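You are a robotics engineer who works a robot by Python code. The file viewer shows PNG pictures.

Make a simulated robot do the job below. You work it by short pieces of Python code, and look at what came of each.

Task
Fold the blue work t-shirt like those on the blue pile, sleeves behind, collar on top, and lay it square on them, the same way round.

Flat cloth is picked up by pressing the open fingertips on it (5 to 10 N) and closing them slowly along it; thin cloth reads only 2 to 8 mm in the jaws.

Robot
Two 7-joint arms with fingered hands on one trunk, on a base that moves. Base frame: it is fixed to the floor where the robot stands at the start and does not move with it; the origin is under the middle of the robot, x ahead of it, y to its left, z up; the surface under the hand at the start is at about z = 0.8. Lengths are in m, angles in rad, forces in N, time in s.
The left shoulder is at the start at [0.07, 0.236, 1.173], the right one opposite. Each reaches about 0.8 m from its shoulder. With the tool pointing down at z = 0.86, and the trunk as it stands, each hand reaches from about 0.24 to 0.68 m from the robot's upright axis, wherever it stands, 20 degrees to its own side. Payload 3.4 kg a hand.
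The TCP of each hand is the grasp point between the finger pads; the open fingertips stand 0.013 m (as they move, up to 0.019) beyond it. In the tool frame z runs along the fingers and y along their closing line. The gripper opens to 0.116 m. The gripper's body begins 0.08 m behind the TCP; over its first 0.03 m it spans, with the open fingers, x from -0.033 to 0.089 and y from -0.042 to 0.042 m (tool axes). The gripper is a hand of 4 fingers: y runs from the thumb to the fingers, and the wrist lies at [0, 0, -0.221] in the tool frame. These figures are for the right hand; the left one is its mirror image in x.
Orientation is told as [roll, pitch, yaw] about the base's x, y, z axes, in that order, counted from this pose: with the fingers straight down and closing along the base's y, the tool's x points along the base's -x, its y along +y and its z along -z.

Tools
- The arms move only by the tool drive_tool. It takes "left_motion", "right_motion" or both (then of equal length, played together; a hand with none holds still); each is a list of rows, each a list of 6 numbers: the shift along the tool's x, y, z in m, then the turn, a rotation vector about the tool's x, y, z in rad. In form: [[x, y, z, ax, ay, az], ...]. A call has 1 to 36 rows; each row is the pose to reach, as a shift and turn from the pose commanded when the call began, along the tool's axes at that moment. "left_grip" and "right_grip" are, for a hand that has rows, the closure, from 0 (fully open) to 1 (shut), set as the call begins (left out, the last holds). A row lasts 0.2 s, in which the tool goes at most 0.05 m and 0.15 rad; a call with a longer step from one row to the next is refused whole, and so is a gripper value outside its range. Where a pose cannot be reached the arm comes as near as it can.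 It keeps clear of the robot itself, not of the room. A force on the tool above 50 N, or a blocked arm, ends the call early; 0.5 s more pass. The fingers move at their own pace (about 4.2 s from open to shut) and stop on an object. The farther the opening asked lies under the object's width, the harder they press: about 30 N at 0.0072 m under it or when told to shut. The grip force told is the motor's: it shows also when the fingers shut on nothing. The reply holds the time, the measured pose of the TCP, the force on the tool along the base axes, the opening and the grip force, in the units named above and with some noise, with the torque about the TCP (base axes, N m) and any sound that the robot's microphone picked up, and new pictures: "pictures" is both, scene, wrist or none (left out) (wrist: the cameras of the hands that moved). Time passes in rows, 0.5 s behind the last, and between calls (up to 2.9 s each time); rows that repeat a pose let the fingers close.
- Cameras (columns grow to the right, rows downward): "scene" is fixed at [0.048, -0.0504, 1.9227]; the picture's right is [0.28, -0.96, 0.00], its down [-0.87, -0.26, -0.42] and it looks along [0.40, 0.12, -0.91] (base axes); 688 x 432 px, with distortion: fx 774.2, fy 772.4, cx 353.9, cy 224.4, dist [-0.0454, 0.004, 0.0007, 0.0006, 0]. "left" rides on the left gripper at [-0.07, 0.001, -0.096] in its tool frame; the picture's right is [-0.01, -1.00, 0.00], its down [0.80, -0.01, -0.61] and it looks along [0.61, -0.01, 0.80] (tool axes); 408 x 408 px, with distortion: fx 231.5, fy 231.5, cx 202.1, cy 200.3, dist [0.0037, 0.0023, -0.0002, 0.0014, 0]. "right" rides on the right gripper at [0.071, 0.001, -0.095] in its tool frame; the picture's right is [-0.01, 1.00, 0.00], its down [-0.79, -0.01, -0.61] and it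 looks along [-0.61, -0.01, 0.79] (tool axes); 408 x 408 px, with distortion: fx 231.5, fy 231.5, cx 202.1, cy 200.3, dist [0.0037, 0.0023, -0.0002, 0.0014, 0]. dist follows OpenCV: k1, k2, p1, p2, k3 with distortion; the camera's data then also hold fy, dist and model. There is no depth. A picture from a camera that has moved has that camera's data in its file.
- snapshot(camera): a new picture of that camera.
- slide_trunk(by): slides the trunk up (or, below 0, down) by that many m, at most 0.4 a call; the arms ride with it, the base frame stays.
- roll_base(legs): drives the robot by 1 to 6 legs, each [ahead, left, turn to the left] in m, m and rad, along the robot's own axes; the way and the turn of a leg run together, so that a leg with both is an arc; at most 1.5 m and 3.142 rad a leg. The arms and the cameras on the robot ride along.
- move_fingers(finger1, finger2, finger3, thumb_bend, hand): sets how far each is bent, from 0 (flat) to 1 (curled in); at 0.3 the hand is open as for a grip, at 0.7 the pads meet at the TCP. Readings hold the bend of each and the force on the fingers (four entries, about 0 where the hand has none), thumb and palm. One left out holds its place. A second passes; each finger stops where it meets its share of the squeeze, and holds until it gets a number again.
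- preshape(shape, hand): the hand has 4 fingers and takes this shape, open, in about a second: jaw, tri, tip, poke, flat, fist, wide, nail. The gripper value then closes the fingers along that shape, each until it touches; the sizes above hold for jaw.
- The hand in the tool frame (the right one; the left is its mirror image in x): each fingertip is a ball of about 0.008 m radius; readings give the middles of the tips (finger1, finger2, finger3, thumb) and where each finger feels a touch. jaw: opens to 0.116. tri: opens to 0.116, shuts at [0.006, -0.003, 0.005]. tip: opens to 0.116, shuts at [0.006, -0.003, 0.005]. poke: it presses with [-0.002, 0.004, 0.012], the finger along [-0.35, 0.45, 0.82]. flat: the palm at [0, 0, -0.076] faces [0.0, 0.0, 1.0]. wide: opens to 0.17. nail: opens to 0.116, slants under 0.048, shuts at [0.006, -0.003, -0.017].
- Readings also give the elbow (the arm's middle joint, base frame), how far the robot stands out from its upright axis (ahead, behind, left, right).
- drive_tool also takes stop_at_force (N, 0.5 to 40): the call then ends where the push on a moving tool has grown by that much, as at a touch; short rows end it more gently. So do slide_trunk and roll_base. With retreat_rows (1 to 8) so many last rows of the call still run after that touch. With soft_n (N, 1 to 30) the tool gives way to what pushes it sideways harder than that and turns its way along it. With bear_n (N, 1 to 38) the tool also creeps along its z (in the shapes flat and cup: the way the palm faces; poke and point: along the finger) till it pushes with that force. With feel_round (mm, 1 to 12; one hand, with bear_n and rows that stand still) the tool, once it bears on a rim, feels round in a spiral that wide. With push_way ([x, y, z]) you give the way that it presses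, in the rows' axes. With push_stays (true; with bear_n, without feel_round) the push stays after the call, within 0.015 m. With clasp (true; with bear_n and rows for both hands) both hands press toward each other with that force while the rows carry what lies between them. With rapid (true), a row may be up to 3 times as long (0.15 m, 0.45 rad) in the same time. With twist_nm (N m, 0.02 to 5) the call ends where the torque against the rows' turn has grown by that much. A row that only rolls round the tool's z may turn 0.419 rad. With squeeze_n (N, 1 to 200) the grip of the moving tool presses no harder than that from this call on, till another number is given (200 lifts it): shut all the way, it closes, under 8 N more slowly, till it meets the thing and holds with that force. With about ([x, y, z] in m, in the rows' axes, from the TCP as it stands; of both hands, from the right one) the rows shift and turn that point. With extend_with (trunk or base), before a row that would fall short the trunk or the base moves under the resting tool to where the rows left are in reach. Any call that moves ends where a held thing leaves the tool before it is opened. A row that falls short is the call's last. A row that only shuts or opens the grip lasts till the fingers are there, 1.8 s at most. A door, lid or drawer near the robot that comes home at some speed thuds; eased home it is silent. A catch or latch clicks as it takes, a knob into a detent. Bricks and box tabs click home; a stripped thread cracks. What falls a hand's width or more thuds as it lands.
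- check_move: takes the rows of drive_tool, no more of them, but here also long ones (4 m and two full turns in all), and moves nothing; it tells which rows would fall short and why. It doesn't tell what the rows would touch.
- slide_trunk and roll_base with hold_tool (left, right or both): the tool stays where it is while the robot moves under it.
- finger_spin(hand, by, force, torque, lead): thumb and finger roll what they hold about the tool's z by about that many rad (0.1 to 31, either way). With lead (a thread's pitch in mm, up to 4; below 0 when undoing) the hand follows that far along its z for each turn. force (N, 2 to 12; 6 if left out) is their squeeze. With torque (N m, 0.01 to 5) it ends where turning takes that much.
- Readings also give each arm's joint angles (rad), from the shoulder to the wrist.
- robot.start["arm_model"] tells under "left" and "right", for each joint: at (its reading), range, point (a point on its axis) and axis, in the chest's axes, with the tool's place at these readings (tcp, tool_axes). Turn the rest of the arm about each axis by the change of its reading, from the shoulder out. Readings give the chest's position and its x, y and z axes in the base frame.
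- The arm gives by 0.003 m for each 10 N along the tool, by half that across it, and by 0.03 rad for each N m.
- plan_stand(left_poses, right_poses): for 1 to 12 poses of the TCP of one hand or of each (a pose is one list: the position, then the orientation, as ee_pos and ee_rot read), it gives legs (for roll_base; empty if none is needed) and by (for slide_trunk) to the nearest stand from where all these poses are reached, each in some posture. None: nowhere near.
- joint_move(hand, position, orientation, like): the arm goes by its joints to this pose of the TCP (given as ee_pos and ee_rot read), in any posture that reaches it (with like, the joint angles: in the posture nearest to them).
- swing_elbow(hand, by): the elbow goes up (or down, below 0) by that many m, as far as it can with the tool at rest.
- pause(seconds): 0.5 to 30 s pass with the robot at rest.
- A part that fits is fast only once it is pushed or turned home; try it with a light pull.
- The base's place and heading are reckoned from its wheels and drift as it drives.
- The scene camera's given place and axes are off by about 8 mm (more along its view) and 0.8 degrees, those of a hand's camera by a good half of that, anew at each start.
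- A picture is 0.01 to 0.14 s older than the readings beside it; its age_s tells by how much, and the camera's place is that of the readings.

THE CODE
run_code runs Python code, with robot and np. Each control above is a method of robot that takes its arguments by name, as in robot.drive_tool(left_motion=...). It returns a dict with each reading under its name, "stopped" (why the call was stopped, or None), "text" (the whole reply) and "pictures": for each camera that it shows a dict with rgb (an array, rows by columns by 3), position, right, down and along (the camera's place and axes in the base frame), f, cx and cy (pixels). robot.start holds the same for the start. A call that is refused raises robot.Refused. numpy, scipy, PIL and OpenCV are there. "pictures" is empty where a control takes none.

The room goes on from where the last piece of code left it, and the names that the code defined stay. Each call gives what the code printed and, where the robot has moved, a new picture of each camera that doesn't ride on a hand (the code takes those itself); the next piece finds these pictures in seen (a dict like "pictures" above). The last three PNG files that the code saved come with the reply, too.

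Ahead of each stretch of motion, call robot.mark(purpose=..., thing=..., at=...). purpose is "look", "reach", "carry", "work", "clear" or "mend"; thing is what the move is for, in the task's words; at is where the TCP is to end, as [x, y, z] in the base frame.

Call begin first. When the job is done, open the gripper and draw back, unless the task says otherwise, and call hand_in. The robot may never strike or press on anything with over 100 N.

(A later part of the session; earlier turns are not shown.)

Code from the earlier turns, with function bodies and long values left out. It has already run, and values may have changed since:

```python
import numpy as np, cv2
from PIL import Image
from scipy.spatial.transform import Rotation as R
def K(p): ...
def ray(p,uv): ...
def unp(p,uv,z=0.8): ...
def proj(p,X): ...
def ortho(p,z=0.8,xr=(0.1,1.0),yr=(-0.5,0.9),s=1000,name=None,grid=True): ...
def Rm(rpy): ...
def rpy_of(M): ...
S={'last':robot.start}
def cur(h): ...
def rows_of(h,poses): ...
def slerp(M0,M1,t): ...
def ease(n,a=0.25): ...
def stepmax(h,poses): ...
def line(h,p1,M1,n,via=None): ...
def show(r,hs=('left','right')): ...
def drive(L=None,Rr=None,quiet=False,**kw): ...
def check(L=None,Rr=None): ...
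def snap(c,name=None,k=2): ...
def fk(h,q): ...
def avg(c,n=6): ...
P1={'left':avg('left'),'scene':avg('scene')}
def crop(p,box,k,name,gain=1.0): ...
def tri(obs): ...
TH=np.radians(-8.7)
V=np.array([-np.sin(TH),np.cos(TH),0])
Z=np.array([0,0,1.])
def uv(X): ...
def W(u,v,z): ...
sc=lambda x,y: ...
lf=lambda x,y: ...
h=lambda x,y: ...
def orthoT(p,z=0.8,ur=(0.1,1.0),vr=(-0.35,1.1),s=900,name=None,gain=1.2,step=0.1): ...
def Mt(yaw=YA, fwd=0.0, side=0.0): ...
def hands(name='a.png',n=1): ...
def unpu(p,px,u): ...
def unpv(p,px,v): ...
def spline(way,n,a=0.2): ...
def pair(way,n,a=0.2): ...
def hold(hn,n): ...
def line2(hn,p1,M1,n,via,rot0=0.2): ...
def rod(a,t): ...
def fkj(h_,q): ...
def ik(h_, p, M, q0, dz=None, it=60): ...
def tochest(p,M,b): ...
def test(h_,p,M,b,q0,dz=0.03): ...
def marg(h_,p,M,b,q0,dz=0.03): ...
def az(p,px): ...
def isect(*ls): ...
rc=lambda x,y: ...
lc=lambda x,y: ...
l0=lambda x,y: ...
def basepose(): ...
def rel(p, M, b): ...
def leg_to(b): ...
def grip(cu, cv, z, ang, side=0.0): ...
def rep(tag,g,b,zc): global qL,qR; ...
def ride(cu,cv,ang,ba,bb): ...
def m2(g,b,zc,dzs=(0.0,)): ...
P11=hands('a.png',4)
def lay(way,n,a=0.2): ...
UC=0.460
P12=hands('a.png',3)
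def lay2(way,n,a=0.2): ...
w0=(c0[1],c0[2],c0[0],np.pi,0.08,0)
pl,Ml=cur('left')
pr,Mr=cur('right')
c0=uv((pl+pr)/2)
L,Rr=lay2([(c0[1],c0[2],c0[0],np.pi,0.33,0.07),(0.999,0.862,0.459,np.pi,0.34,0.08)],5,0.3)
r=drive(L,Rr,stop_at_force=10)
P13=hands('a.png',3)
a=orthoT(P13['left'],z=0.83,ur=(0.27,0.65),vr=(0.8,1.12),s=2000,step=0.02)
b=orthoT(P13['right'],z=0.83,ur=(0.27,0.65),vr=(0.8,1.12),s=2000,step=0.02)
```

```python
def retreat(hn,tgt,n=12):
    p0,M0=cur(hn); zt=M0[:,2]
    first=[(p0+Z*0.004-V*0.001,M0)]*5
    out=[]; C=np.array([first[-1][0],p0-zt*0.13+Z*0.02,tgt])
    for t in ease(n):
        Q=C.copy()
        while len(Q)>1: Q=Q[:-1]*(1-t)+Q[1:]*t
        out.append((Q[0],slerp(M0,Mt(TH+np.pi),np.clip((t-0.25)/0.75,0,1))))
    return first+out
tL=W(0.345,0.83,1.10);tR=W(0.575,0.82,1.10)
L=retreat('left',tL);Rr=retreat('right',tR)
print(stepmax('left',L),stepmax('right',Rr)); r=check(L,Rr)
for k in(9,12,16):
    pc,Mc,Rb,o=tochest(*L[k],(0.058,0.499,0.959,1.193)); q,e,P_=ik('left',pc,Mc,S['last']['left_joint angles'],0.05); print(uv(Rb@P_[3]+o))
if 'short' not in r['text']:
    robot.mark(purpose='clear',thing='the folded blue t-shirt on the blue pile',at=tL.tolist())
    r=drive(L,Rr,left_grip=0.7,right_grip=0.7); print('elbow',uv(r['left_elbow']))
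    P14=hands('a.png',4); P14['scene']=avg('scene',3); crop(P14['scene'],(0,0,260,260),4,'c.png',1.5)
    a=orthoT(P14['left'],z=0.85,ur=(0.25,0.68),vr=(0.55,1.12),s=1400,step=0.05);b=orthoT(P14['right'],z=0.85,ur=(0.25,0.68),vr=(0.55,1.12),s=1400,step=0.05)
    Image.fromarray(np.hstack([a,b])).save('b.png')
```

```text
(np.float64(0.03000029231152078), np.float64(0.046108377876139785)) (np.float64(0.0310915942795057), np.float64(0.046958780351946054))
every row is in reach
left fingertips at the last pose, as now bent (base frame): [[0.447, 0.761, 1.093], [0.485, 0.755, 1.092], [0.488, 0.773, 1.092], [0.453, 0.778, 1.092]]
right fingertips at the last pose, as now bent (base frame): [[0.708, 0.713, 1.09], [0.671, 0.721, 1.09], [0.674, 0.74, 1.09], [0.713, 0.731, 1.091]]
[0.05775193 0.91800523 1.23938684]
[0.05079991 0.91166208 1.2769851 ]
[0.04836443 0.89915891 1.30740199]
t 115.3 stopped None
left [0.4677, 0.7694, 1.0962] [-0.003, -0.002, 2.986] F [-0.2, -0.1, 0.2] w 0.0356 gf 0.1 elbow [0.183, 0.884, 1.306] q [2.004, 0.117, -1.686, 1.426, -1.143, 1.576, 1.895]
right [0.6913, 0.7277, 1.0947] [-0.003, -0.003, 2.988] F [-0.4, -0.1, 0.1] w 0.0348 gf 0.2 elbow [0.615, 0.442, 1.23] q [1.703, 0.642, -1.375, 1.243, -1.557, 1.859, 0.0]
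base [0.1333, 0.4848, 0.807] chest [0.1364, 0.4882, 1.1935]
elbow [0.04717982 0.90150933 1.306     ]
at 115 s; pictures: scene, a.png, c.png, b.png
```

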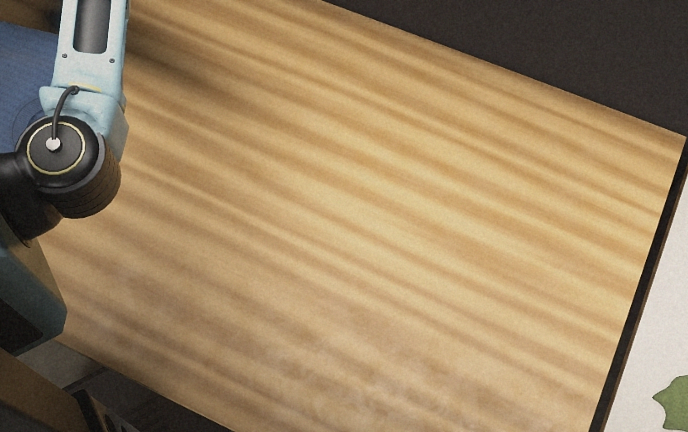

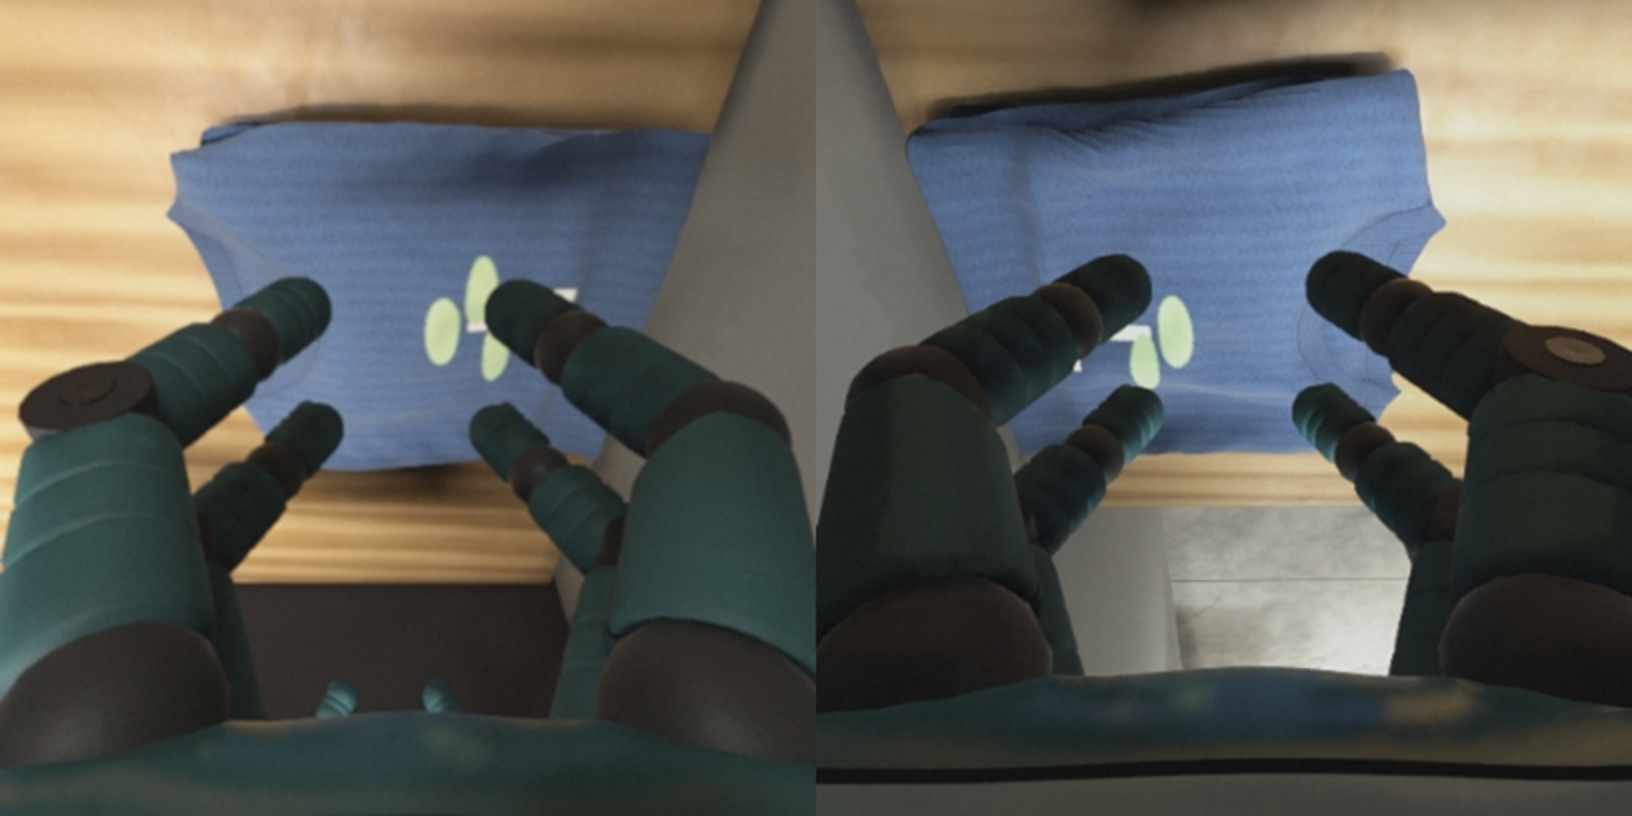

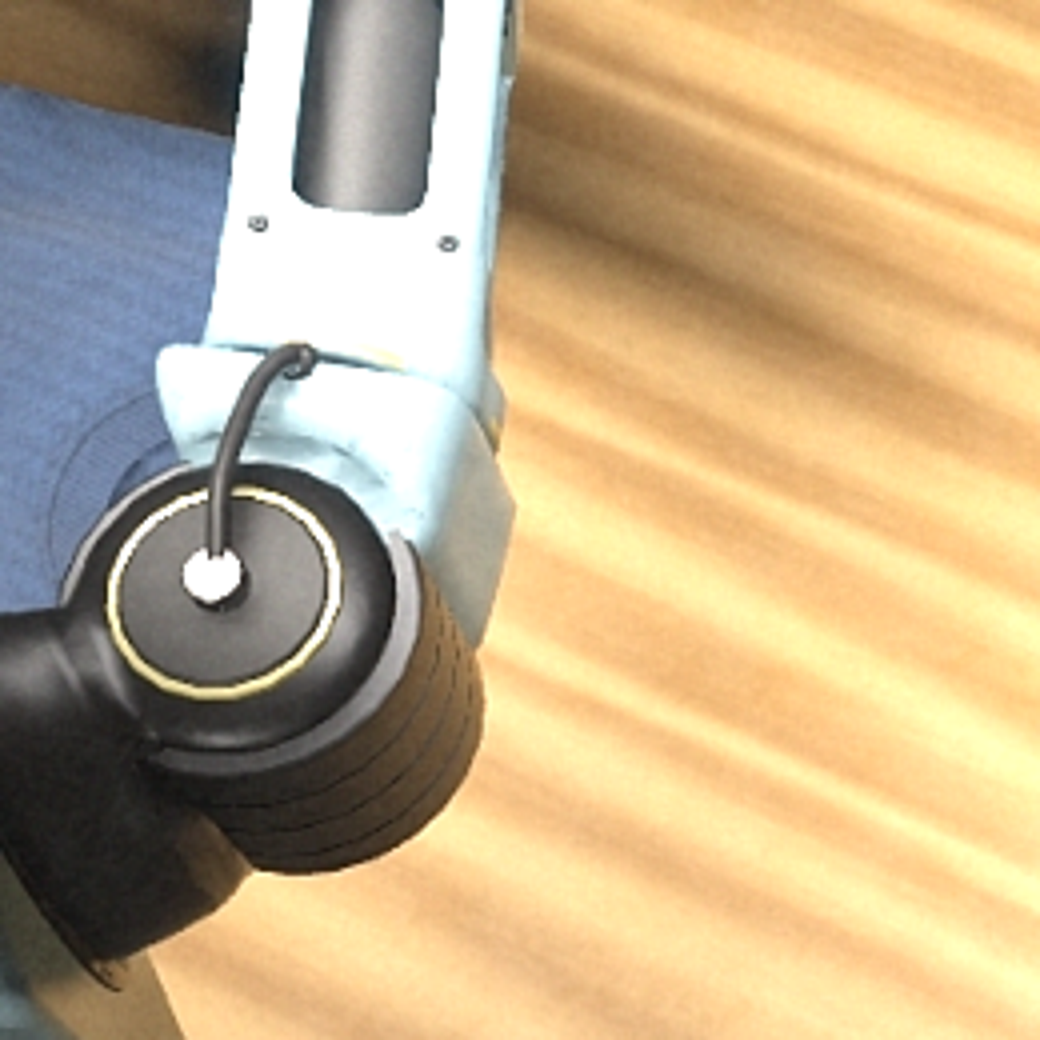

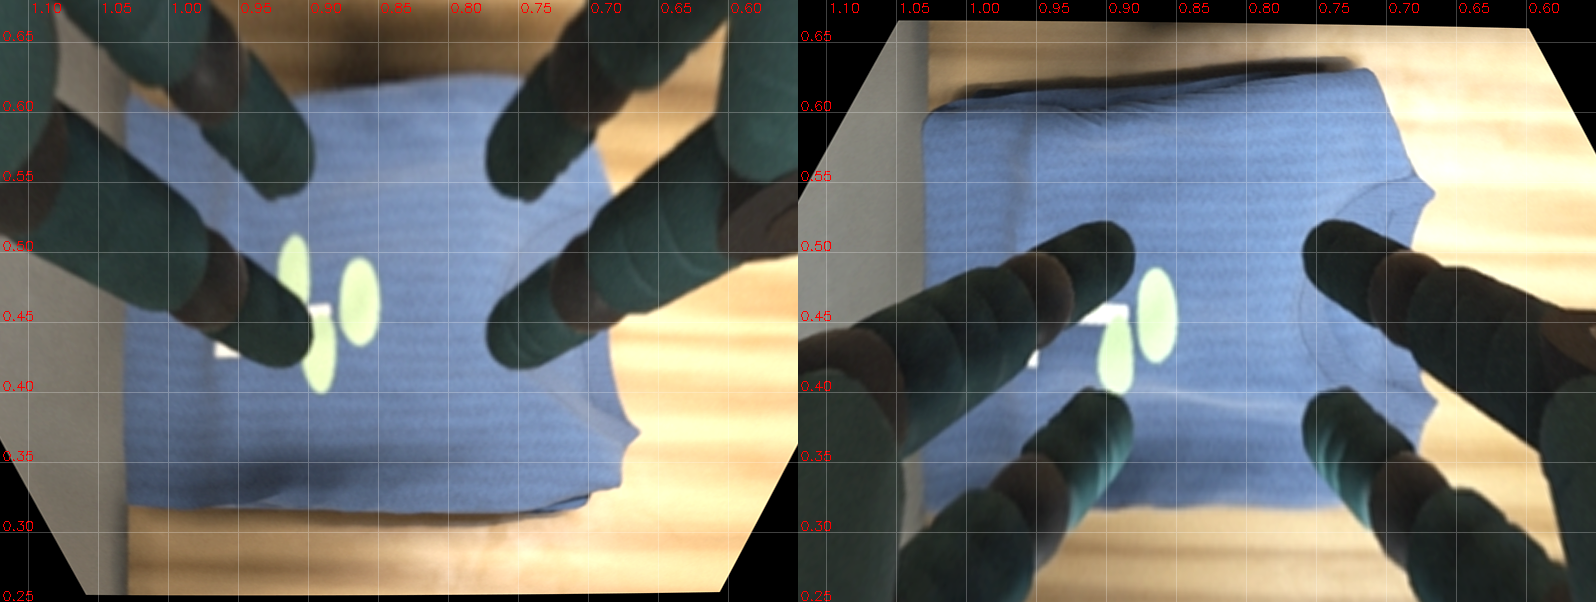

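```python
P14={c:avg(c,8) for c in('left','right')}
im=np.vstack([P14['left']['rgb'][30:260,60:390],P14['right']['rgb'][10:240,20:350]])
Image.fromarray((255*(im/255.)**0.8).astype(np.uint8)).resize((im.shape[1]*3,im.shape[0]*3),Image.BICUBIC).save('a.png')
hr=lambda x,y:h(x-816,y)
for n,a,b in [('near neck tip',h(168,213),hr(1401,393)),('big leaf',h(442,331),hr(1176,331))]:
    X,e=tri([(P14['left'],a),(P14['right'],b)]); print(n,uv(X).round(3),e)
X,e=tri([(P11['left'],h(612,203)),(P11['right'],hr(1028,283))]); print('pile leaf',uv(X).round(3),e)
print('shirt near',uv(unp(P14['left'],[h(712,134),h(560,128),h(330,121),h(172,153),h(168,213)],0.855))[:,:2].round(3).tolist())
print('shirt far',uv(unp(P14['right'],[hr(908,140),hr(1050,105),hr(1250,84),hr(1408,70),hr(1446,223)],0.855))[:,:2].round(3).tolist())
print('pile near',uv(unp(P12['left'],[h(796,128),h(500,124),h(230,121)],0.832))[:,:2].round(3).tolist())
print('pile far',uv(unp(P12['right'],[hr(838,128),hr(856,92),hr(1150,105)],0.83))[:,:2].round(3).tolist(),uv(unp(P11['right'],[hr(1132,110)],0.83))[:,:2].round(3).tolist())
```

```text
near neck tip [0.376 0.653 0.829] [array([-0.6,  0.1]), array([-0.5, -0.1])]
big leaf [0.46  0.863 0.855] [array([-0.3, -0. ]), array([-0.2,  0. ])]
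pile leaf [0.466 0.872 0.81 ] [array([0.4, 0.1]), array([ 0.3, -0.1])]
shirt near [[0.319, 1.026], [0.316, 0.929], [0.313, 0.785], [0.331, 0.681], [0.369, 0.667]]
shirt far [[0.599, 1.024], [0.617, 0.929], [0.626, 0.807], [0.631, 0.714], [0.544, 0.667]]
pile near [[0.321, 1.012], [0.318, 0.859], [0.317, 0.73]]
pile far [[0.598, 1.012], [0.613, 0.994], [0.608, 0.847]] [[0.604, 0.7]]
at 115 s; pictures: a.png
```

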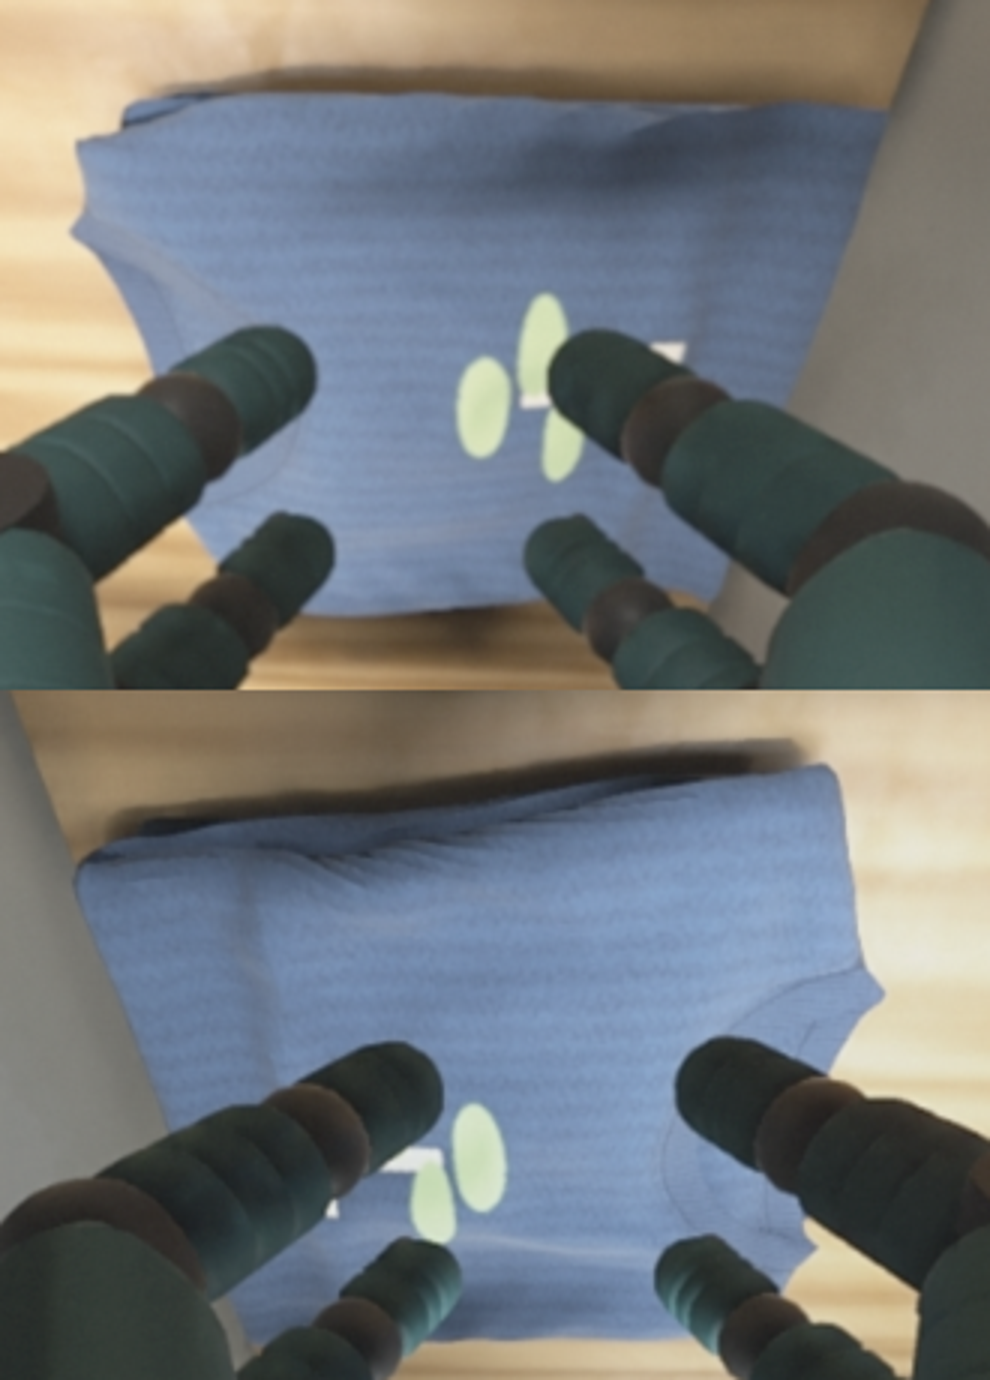

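```python
tL=W(0.33,0.77,1.12);tR=W(0.565,0.75,1.12)
L=line('left',tL,Mt(TH+np.pi),13);Rr=line('right',tR,Mt(TH+np.pi),13); r=check(L,Rr)
if 'short' not in r['text']:
    robot.mark(purpose='clear',thing='the folded blue t-shirt on the blue pile',at=tL.tolist())
    r=drive(L,Rr,left_grip=0,right_grip=0); print('elbow',uv(r['left_elbow']))
    P15=hands('a.png',5)
    a=orthoT(P15['left'],z=0.858,ur=(0.25,0.68),vr=(0.55,1.12),s=1400,step=0.05);b=orthoT(P15['right'],z=0.858,ur=(0.25,0.68),vr=(0.55,1.12),s=1400,step=0.05)
    Image.fromarray(np.hstack([a,b])).save('b.png')
```

```text
every row is in reach
left fingertips at the last pose, as now bent (base frame): [[0.42, 0.688, 1.114], [0.458, 0.682, 1.115], [0.466, 0.734, 1.116], [0.428, 0.739, 1.116]]
right fingertips at the last pose, as now bent (base frame): [[0.686, 0.627, 1.115], [0.649, 0.633, 1.116], [0.657, 0.684, 1.115], [0.693, 0.678, 1.115]]
t 118.3 stopped None
left [0.4429, 0.7112, 1.1199] [-0.005, -0.002, 2.995] F [-0.4, -0.1, 0.4] w 0.116 gf 0.0 elbow [0.182, 0.871, 1.325] q [2.073, 0.089, -1.62, 1.55, -1.075, 1.585, 2.072]
right [0.6713, 0.655, 1.1197] [0.002, 0.0, 2.986] F [-0.4, 0.7, -0.7] w 0.1157 gf 0.0 elbow [0.621, 0.368, 1.247] q [1.834, 0.904, -1.47, 1.574, -1.403, 1.876, 0.093]
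base [0.1333, 0.4848, 0.807] chest [0.1364, 0.4873, 1.194]
elbow [0.04815771 0.88850764 1.325     ]
at 118 s; pictures: scene, a.png, b.png
```

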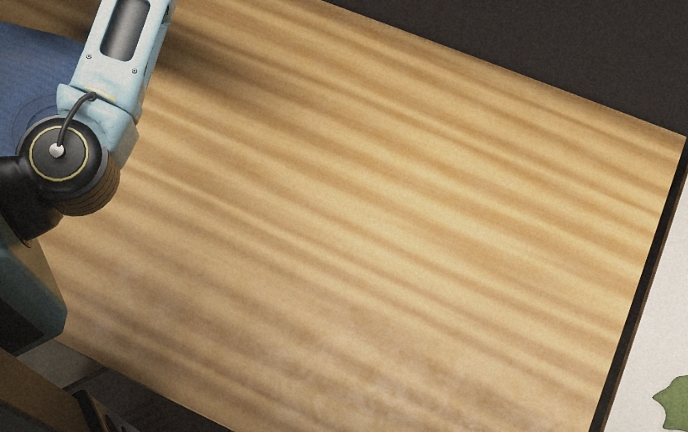

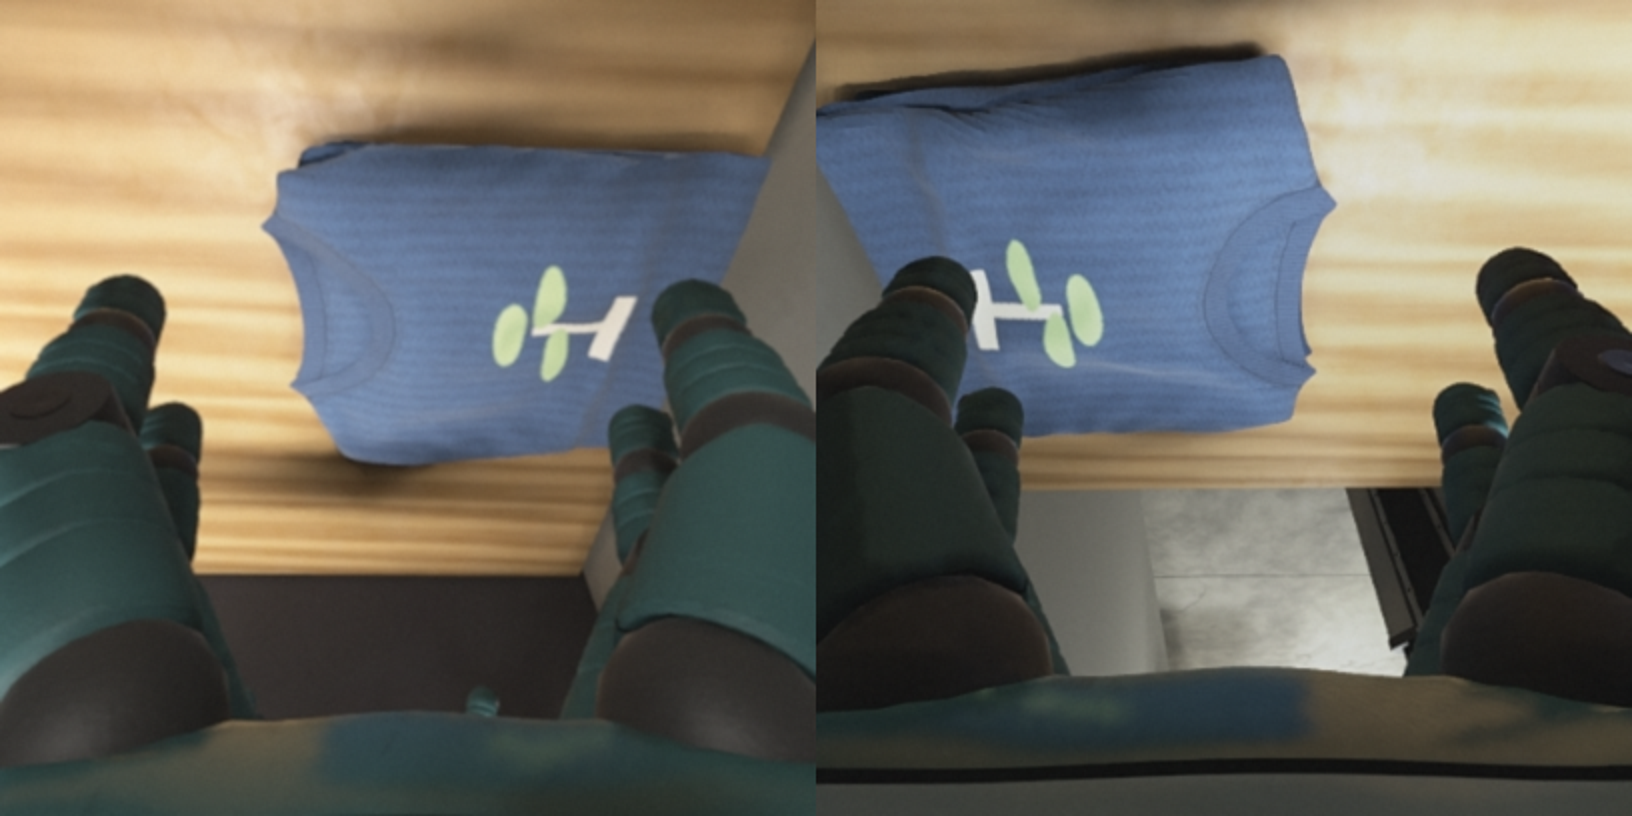

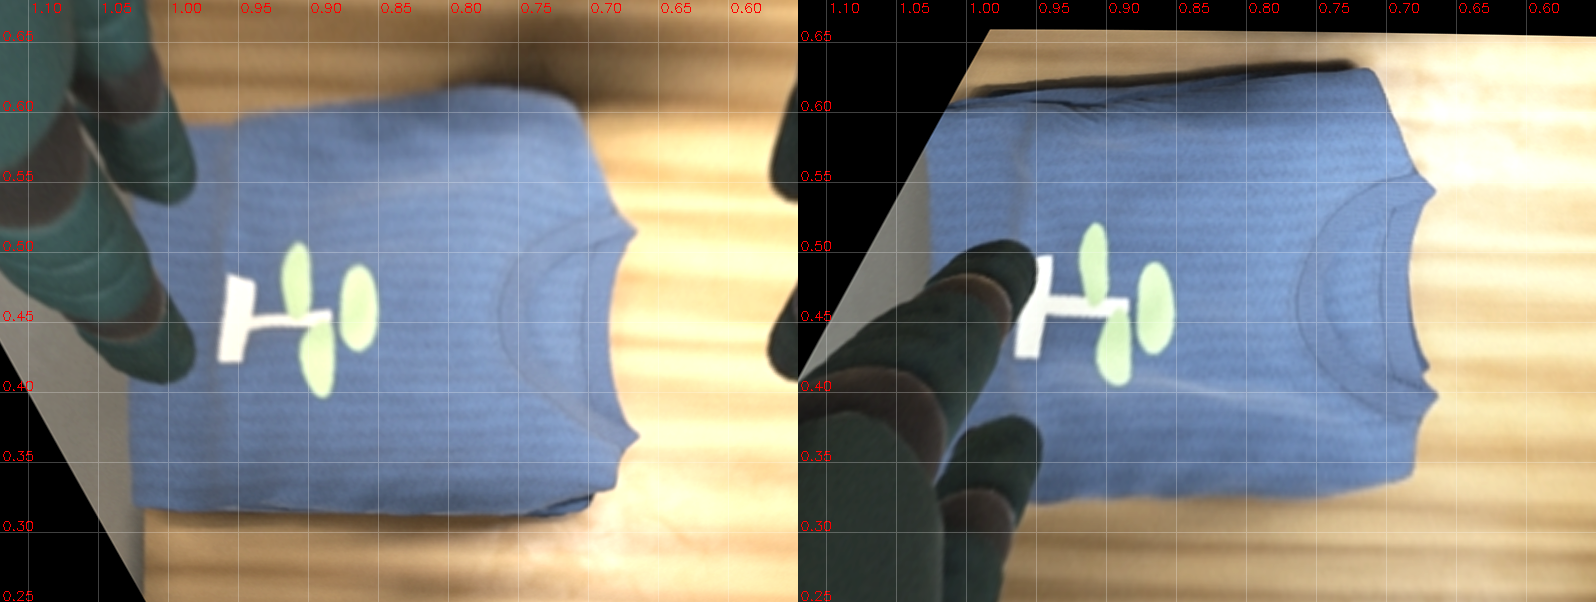

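Request:
hand_in()

```text
Handed in.
```

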